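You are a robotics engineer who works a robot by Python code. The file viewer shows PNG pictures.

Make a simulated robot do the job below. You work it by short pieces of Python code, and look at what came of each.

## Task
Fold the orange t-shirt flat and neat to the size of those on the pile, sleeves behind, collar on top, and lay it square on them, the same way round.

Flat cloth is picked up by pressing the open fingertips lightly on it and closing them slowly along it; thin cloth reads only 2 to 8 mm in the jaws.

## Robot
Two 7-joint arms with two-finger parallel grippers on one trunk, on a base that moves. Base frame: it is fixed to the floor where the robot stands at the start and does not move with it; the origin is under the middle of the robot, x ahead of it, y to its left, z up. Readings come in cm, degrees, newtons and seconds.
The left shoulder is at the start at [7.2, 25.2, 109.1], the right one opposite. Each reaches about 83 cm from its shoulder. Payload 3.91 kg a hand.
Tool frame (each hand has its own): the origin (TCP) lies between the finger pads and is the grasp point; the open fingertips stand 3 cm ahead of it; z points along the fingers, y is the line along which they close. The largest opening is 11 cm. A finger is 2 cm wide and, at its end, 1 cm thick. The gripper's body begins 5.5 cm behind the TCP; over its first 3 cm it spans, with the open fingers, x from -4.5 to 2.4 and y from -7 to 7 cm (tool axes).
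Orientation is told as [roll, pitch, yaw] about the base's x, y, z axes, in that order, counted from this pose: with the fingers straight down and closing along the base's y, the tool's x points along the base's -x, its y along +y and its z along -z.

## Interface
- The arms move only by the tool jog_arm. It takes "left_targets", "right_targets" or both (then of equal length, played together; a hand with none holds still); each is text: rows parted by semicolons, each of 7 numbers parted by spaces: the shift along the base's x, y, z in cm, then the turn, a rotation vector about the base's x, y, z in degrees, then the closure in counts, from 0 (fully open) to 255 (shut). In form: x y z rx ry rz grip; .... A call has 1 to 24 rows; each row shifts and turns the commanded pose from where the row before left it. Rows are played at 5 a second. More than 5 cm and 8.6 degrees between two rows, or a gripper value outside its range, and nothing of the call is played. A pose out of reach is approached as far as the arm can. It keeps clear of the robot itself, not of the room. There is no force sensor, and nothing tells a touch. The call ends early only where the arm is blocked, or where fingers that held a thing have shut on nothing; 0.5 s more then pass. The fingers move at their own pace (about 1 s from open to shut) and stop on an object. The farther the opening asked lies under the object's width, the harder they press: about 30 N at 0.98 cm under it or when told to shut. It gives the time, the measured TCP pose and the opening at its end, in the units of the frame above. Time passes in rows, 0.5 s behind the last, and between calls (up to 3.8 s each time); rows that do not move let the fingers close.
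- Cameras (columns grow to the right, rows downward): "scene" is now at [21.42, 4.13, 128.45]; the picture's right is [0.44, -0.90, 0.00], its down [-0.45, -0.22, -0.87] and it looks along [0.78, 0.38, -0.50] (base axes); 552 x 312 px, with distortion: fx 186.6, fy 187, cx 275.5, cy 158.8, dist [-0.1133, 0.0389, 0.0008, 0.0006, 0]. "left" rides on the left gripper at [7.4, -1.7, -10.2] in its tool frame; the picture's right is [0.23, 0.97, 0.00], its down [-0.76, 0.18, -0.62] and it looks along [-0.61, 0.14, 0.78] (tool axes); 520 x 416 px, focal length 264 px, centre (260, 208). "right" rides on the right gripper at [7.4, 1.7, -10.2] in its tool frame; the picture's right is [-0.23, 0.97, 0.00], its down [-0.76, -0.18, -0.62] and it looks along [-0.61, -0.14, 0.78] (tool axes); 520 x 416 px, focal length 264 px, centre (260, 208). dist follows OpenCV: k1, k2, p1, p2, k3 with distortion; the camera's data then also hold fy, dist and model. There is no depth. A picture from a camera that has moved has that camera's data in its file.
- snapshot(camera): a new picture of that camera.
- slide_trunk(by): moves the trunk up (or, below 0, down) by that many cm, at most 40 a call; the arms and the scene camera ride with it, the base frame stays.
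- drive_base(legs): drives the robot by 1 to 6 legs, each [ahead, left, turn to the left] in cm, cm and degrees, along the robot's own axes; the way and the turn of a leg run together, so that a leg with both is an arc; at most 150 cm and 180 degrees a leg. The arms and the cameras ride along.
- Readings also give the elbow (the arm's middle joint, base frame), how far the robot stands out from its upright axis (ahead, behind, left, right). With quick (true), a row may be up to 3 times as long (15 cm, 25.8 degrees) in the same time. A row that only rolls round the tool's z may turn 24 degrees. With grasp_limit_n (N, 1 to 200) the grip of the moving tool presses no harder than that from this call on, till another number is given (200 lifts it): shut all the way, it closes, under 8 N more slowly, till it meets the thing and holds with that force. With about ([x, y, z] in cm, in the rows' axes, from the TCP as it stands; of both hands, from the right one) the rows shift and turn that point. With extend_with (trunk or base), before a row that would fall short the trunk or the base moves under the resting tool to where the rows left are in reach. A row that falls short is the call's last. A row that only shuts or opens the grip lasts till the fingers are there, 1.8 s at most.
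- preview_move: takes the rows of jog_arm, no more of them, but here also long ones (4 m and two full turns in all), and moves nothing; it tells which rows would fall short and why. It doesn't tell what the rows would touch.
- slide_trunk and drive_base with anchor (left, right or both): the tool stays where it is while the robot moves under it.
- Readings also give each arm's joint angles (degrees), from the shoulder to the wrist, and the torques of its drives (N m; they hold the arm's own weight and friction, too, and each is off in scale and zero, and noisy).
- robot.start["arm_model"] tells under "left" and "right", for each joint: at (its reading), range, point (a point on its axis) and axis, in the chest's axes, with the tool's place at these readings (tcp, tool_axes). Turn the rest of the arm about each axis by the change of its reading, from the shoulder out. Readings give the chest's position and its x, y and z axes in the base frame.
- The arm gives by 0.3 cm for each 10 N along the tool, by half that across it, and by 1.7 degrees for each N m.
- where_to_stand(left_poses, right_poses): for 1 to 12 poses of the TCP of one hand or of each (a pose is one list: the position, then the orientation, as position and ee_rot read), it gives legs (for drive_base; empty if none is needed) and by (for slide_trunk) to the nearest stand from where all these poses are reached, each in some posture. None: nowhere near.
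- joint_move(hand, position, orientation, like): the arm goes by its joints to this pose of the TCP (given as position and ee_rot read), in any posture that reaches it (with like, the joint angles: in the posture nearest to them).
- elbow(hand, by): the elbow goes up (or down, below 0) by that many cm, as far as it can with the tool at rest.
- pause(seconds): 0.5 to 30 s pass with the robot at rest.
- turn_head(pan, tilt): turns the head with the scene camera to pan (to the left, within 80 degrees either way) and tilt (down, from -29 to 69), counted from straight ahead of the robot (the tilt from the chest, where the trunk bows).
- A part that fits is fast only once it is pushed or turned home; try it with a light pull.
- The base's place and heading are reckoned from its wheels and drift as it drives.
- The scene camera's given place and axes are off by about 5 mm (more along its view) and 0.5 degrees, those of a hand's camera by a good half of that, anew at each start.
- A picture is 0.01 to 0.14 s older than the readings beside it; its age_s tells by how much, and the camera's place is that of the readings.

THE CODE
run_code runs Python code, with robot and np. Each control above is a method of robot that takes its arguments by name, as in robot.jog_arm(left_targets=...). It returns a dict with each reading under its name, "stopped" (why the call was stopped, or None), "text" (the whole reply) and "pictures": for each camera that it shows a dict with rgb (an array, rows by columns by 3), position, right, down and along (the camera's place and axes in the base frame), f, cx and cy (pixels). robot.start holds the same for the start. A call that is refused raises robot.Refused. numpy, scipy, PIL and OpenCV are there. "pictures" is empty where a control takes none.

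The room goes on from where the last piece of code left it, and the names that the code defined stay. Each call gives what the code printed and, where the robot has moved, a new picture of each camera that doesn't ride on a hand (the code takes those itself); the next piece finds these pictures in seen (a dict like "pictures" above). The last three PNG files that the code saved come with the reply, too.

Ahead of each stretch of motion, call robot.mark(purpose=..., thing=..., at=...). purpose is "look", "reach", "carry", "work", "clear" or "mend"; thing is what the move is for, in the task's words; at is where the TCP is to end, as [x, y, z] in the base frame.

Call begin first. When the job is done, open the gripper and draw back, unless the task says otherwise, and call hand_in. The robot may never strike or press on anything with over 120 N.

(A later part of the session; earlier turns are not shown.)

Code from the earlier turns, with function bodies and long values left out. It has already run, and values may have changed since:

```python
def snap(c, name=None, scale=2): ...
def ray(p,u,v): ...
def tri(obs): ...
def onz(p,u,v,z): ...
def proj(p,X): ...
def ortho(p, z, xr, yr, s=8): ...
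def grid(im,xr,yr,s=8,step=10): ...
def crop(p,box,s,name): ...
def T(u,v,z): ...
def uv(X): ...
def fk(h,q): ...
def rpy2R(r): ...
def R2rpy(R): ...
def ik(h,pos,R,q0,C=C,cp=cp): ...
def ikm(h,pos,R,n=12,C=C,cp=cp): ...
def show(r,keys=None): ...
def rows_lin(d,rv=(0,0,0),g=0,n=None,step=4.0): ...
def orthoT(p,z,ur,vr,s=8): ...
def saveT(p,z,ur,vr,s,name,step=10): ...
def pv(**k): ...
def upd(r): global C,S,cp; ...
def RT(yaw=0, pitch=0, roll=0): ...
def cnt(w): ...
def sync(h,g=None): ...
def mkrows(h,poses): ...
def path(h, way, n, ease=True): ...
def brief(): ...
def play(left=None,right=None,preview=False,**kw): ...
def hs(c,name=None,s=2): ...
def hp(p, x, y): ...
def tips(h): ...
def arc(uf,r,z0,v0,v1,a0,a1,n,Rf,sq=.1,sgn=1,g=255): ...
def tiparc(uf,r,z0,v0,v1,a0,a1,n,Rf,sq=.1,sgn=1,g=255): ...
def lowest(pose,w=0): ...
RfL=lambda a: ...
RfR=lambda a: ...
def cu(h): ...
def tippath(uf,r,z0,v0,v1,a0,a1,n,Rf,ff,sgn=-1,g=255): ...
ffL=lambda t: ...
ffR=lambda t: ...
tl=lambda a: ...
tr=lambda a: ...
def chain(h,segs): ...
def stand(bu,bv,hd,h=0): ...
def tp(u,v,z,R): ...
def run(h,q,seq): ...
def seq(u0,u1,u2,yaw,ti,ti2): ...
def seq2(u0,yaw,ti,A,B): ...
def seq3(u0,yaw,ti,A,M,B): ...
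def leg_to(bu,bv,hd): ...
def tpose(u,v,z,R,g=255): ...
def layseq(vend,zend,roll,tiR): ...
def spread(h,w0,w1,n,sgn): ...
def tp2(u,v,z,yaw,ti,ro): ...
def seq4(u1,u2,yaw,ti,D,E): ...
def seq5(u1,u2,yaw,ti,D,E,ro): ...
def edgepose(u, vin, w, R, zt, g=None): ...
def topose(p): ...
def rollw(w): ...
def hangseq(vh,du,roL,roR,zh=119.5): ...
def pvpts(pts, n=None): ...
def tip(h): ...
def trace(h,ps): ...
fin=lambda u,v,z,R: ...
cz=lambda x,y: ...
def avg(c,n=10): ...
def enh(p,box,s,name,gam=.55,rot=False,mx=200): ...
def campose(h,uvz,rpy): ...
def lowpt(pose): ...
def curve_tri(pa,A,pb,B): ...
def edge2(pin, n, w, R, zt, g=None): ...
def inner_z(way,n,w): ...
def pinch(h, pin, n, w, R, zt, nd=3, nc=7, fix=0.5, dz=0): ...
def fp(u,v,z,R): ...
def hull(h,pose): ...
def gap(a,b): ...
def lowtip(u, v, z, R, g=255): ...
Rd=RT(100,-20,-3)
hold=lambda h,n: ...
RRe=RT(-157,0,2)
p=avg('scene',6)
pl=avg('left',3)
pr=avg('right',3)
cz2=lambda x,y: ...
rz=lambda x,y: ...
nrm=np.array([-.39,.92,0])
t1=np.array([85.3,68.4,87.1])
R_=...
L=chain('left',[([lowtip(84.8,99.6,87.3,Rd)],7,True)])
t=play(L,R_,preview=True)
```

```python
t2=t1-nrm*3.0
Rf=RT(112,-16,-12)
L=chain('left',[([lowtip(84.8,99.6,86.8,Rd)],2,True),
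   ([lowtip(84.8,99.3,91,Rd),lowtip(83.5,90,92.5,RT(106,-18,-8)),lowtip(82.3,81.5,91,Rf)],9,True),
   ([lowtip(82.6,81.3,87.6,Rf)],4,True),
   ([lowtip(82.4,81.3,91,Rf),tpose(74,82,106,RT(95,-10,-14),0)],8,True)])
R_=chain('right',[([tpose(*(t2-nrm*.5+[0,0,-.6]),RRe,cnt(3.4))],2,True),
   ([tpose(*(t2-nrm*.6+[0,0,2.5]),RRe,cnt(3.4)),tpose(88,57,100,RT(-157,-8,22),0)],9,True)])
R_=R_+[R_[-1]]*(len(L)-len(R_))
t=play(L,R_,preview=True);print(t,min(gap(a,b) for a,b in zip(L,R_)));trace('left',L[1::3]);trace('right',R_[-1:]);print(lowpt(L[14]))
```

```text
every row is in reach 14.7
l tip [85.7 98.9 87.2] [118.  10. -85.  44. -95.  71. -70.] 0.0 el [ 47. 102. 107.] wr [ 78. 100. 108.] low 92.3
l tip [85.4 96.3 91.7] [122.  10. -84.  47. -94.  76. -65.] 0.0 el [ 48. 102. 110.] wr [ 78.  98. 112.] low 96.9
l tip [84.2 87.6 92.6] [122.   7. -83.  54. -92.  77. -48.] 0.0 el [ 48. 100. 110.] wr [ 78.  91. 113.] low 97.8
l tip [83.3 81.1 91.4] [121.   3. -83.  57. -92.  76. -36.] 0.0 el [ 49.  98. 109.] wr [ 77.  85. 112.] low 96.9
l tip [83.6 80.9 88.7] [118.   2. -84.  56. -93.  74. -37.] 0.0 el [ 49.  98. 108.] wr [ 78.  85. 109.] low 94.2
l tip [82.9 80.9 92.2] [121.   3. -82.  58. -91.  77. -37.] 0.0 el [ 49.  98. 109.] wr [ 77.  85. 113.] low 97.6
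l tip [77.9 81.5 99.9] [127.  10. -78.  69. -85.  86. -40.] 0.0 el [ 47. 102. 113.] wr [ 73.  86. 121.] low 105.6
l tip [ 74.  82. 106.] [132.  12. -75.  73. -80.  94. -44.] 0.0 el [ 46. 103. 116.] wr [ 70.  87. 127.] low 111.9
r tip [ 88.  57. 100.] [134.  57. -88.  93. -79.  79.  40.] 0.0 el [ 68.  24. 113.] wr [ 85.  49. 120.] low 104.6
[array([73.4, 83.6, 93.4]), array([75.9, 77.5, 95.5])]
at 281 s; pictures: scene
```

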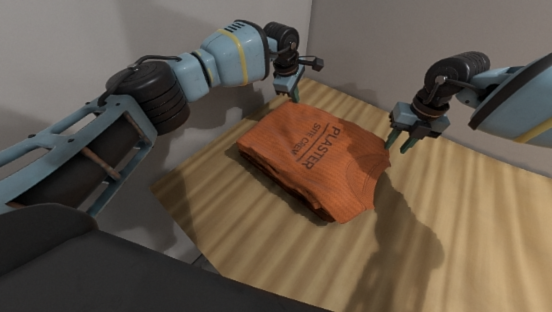

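```python
L=chain('left',[([lowtip(84.8,99.6,86.8,Rd)],2,True),
   ([lowtip(84.8,99.3,91,Rd),lowtip(83.5,90,92.5,RT(106,-18,-8)),lowtip(82.3,81.5,91,Rf)],9,True),
   ([lowtip(82.6,81.3,87.6,Rf)],4,True),
   ([lowtip(82.4,81.3,91,Rf),tpose(76,82,110,RT(95,-10,-10),0)],8,True)])
t=play(L,R_,preview=True);print(t);trace('left',L[-1:])
if t.startswith('every'):
    robot.mark(purpose='mend',thing='orange t-shirt',at=[float(x) for x in L[14][0]])
    r=play(L,R_);brief()
    hs('scene','s0.png'); hs('left','l0.png'); hs('right','r0.png')
```

```text
every row is in reach
l tip [ 76.  82. 110.] [139.   6. -77.  60. -79.  98. -50.] 0.0 el [ 47.  99. 120.] wr [ 72.  86. 131.] low 116.3
left uvz [ 75.48  82.43 112.86] cmd [ 75.48  82.51 112.91] rot [-9.0, 11.1, 113.0] w 11.01 q [137.1, 5.6, -74.5, 60.1, -80.7, 98.7, -49.1] tq [20.34, 0.9, 6.45, -0.73, -0.04, -0.45, 0.13] el [ 47.14  99.05 119.09]
right uvz [ 87.64  55.87 102.76] cmd [ 87.58  55.89 102.75] rot [-17.9, 15.2, -143.4] w 11.01 q [133.8, 56.9, -89.0, 93.0, -78.6, 78.6, 39.9] tq [14.29, -1.58, 7.55, -0.59, -0.1, -0.44, 0.15] el [ 67.89  24.   113.6 ]
t 285.8 stopped None base [21.77 60.03] 42.0
at 286 s; pictures: scene, s0.png, l0.png, r0.png
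```

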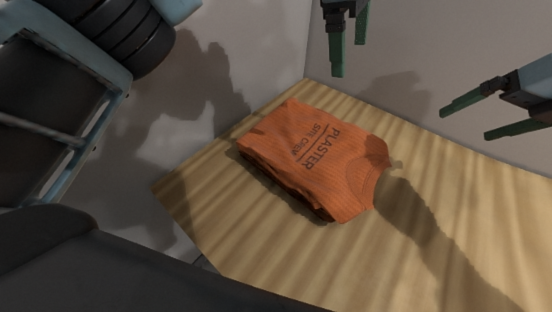

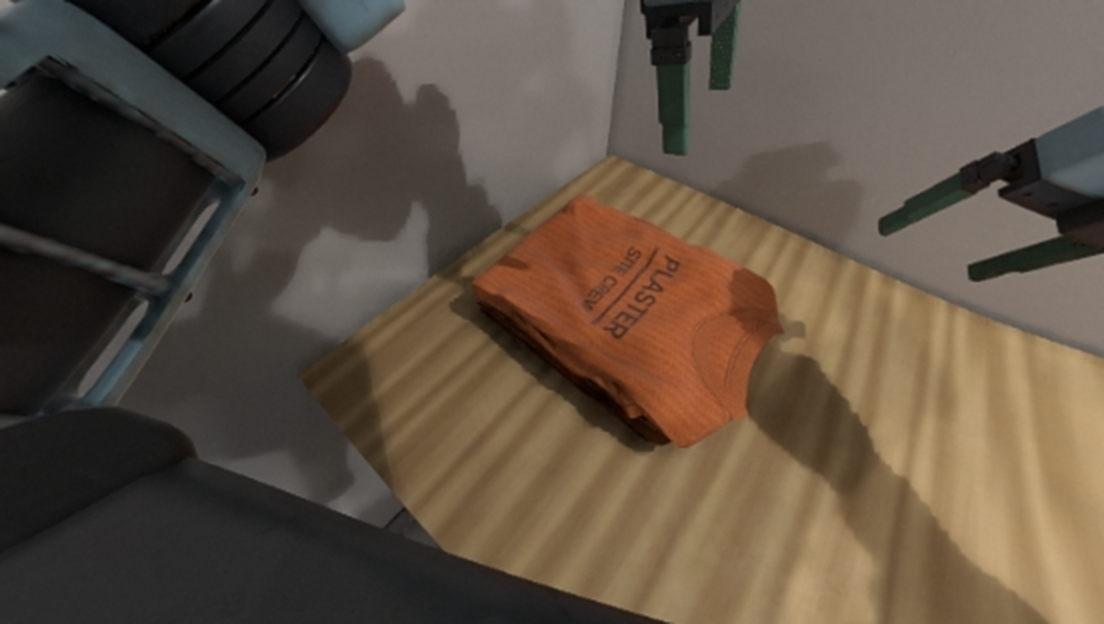

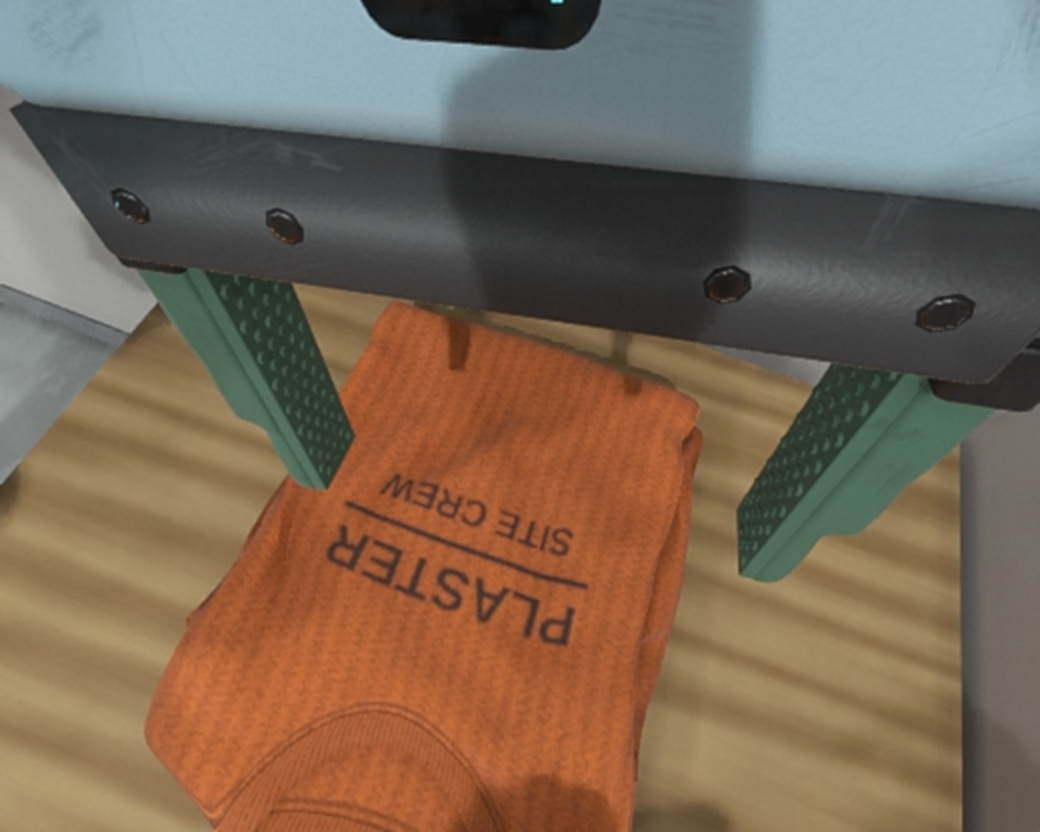

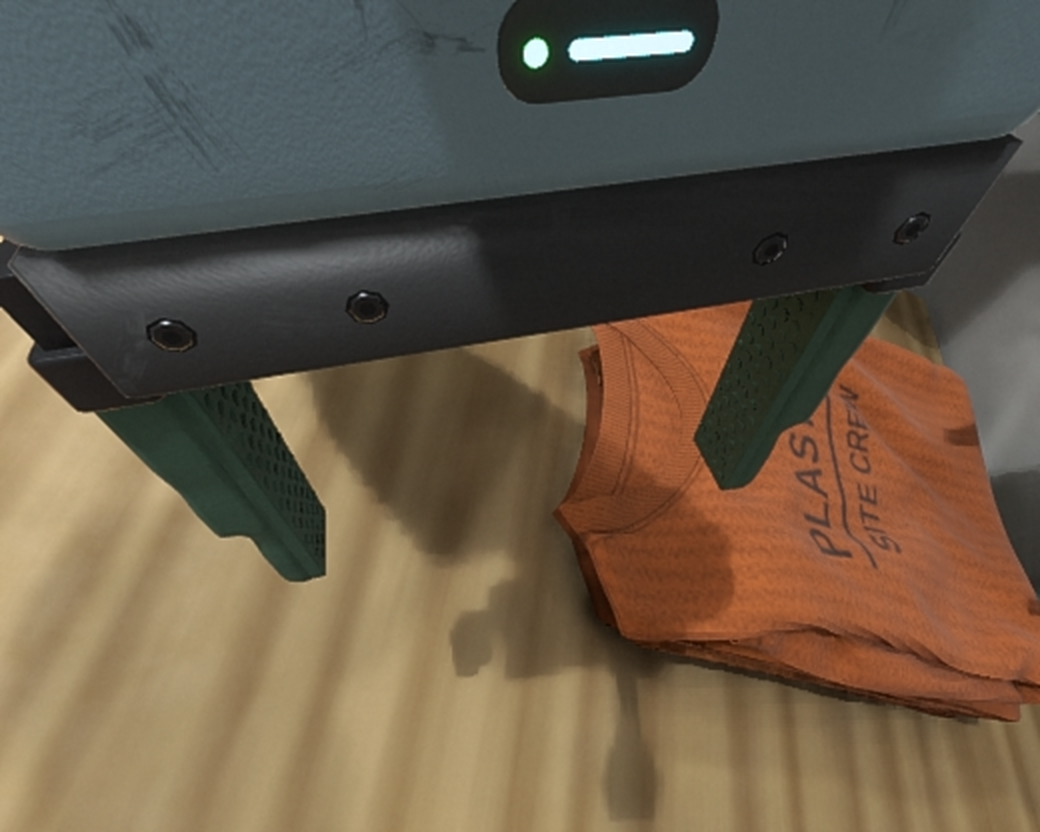

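```python
p=avg('scene',8);pl=avg('left',4);pr=avg('right',4)
saveT(pl,87.3,(52,96),(58,110),22,'t.png',5)
enh(p,(225,85,405,235),7,'c2.png',.7)
enh(pr,(260,140,520,380),5,'c.png',.65,True)
for k,o in {'far neck':[(p,780/2-.5,332/2-.5),(pr,*hp(pr,555,511))],'line far':[(pl,*hp(pl,587,586)),(pr,*hp(pr,874,566)),(p,658/2-.5,248/2-.5)],'line near':[(pl,*hp(pl,345,504)),(p,593/2-.5,323/2-.5)],
 'near sh':[(pl,*hp(pl,146,740)),(p,683/2-.5,446/2-.5)],'near fold':[(pl,*hp(pl,390,301)),(p,472/2-.5,283/2-.5)],'far fold':[(pl,*hp(pl,698,403)),(p,582/2-.5,196/2-.5)],'P':[(pl,*hp(pl,568,644)),(pr,*hp(pr,826,560))]}.items():
    x,e=tri(o);print(k,uv(x),e)
```

```text
far neck [82.08 64.03 84.89] [0.01, 0.01]
line far [81.59 84.28 89.23] [0.52, 0.33, 0.38]
line near [64.86 83.94 88.03] [0.08, 0.08]
near sh [59.68 67.31 84.53] [0.19, 0.19]
near fold [ 60.1  100.74  87.96] [0.08, 0.08]
far fold [ 86.96 101.88  87.43] [0.21, 0.21]
P [81.85 80.74 89.07] [0.12, 0.12]
at 286 s; pictures: t.png, c2.png, c.png
```

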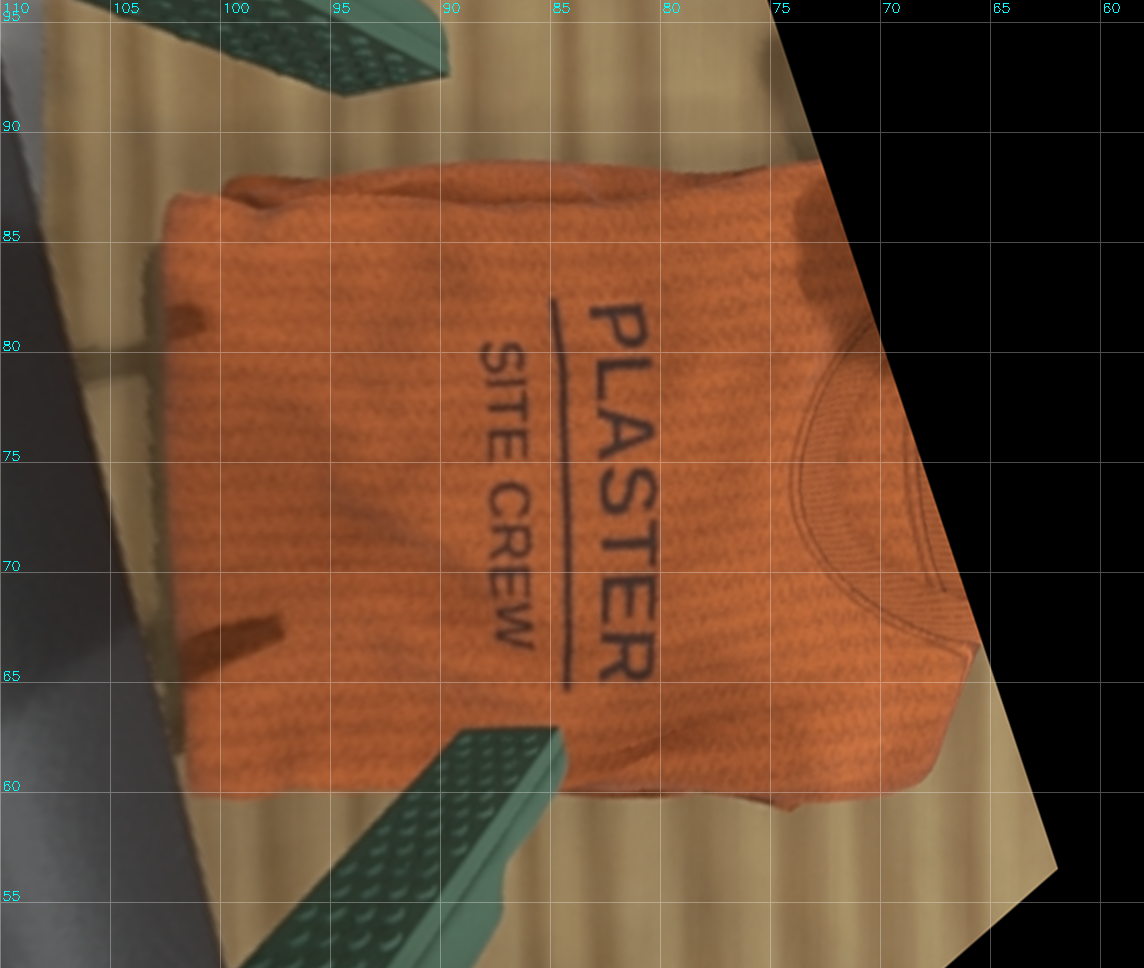

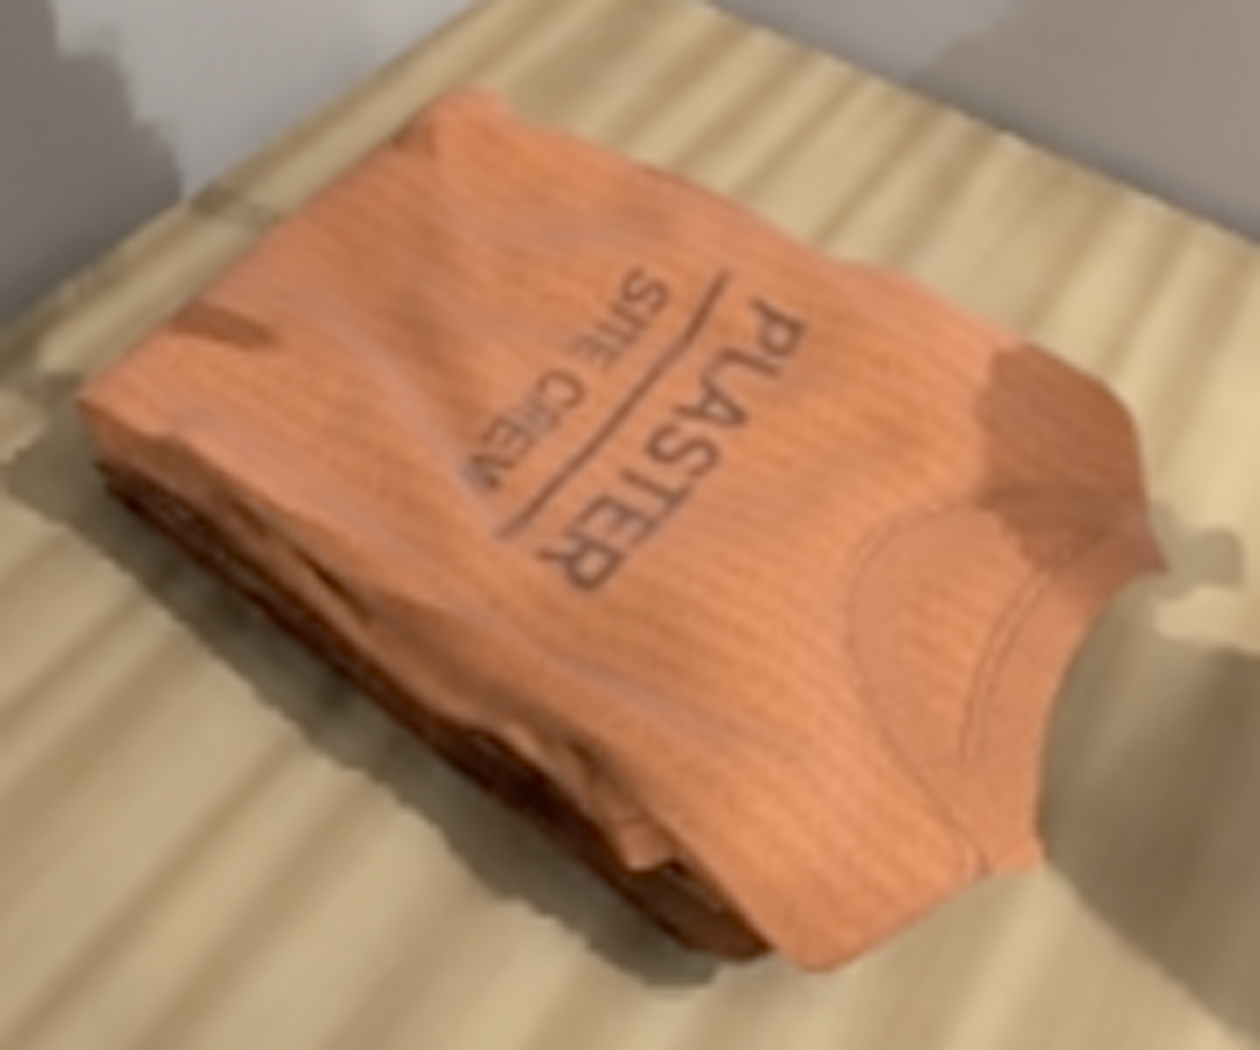

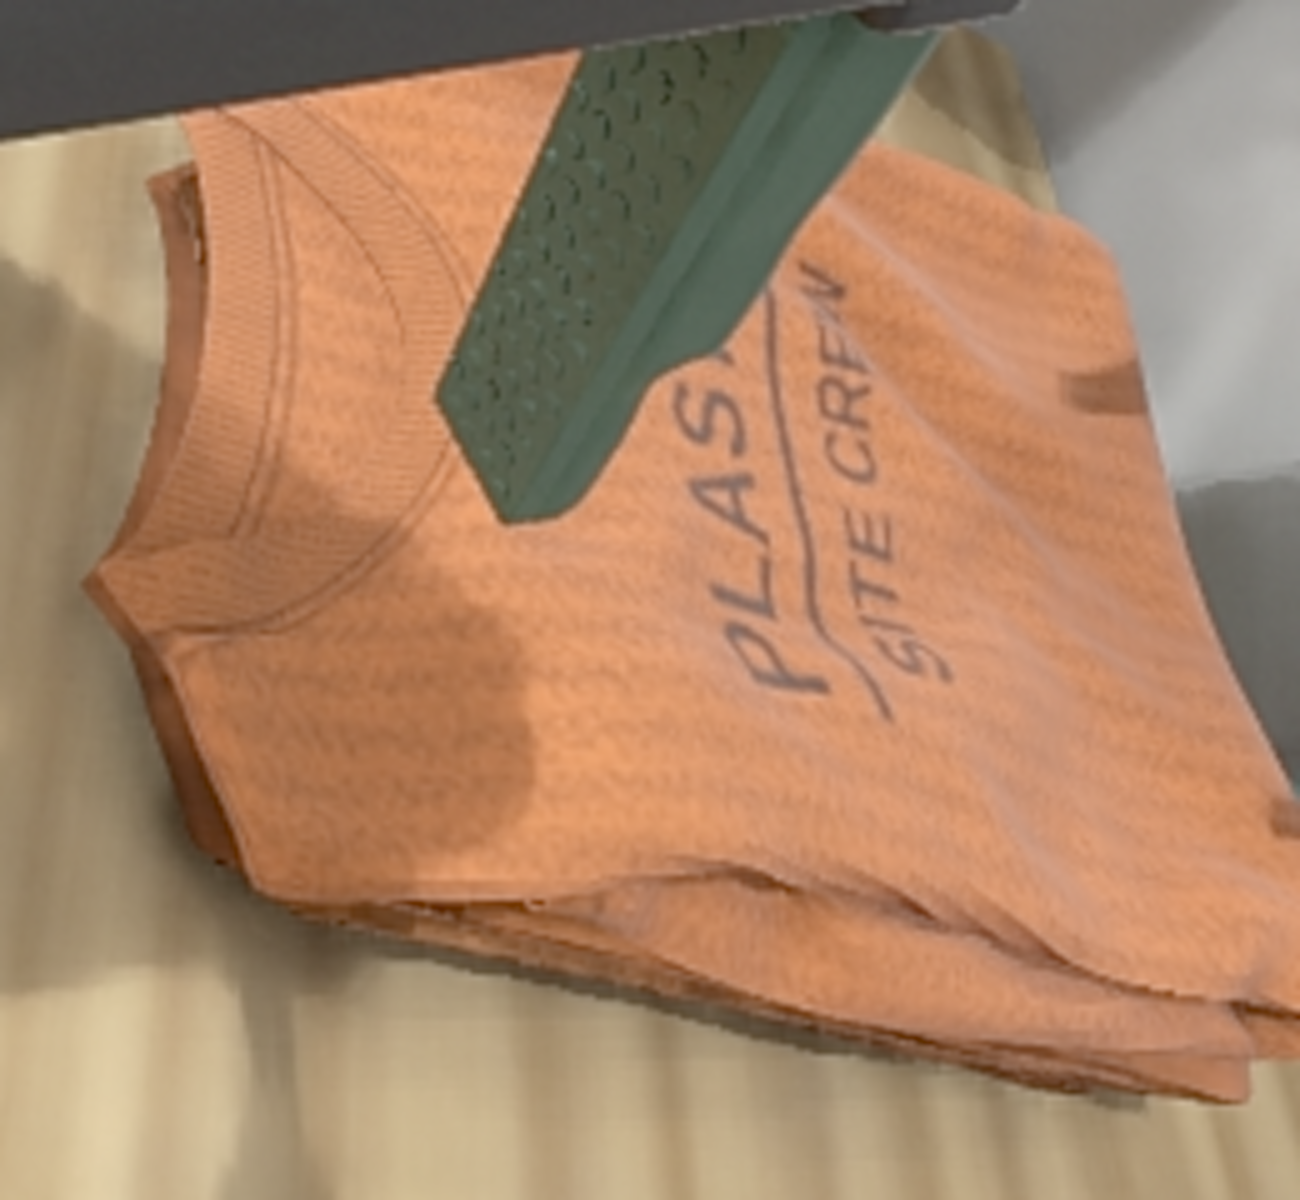

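Request:
hand_in()

```text
Handed in.
```

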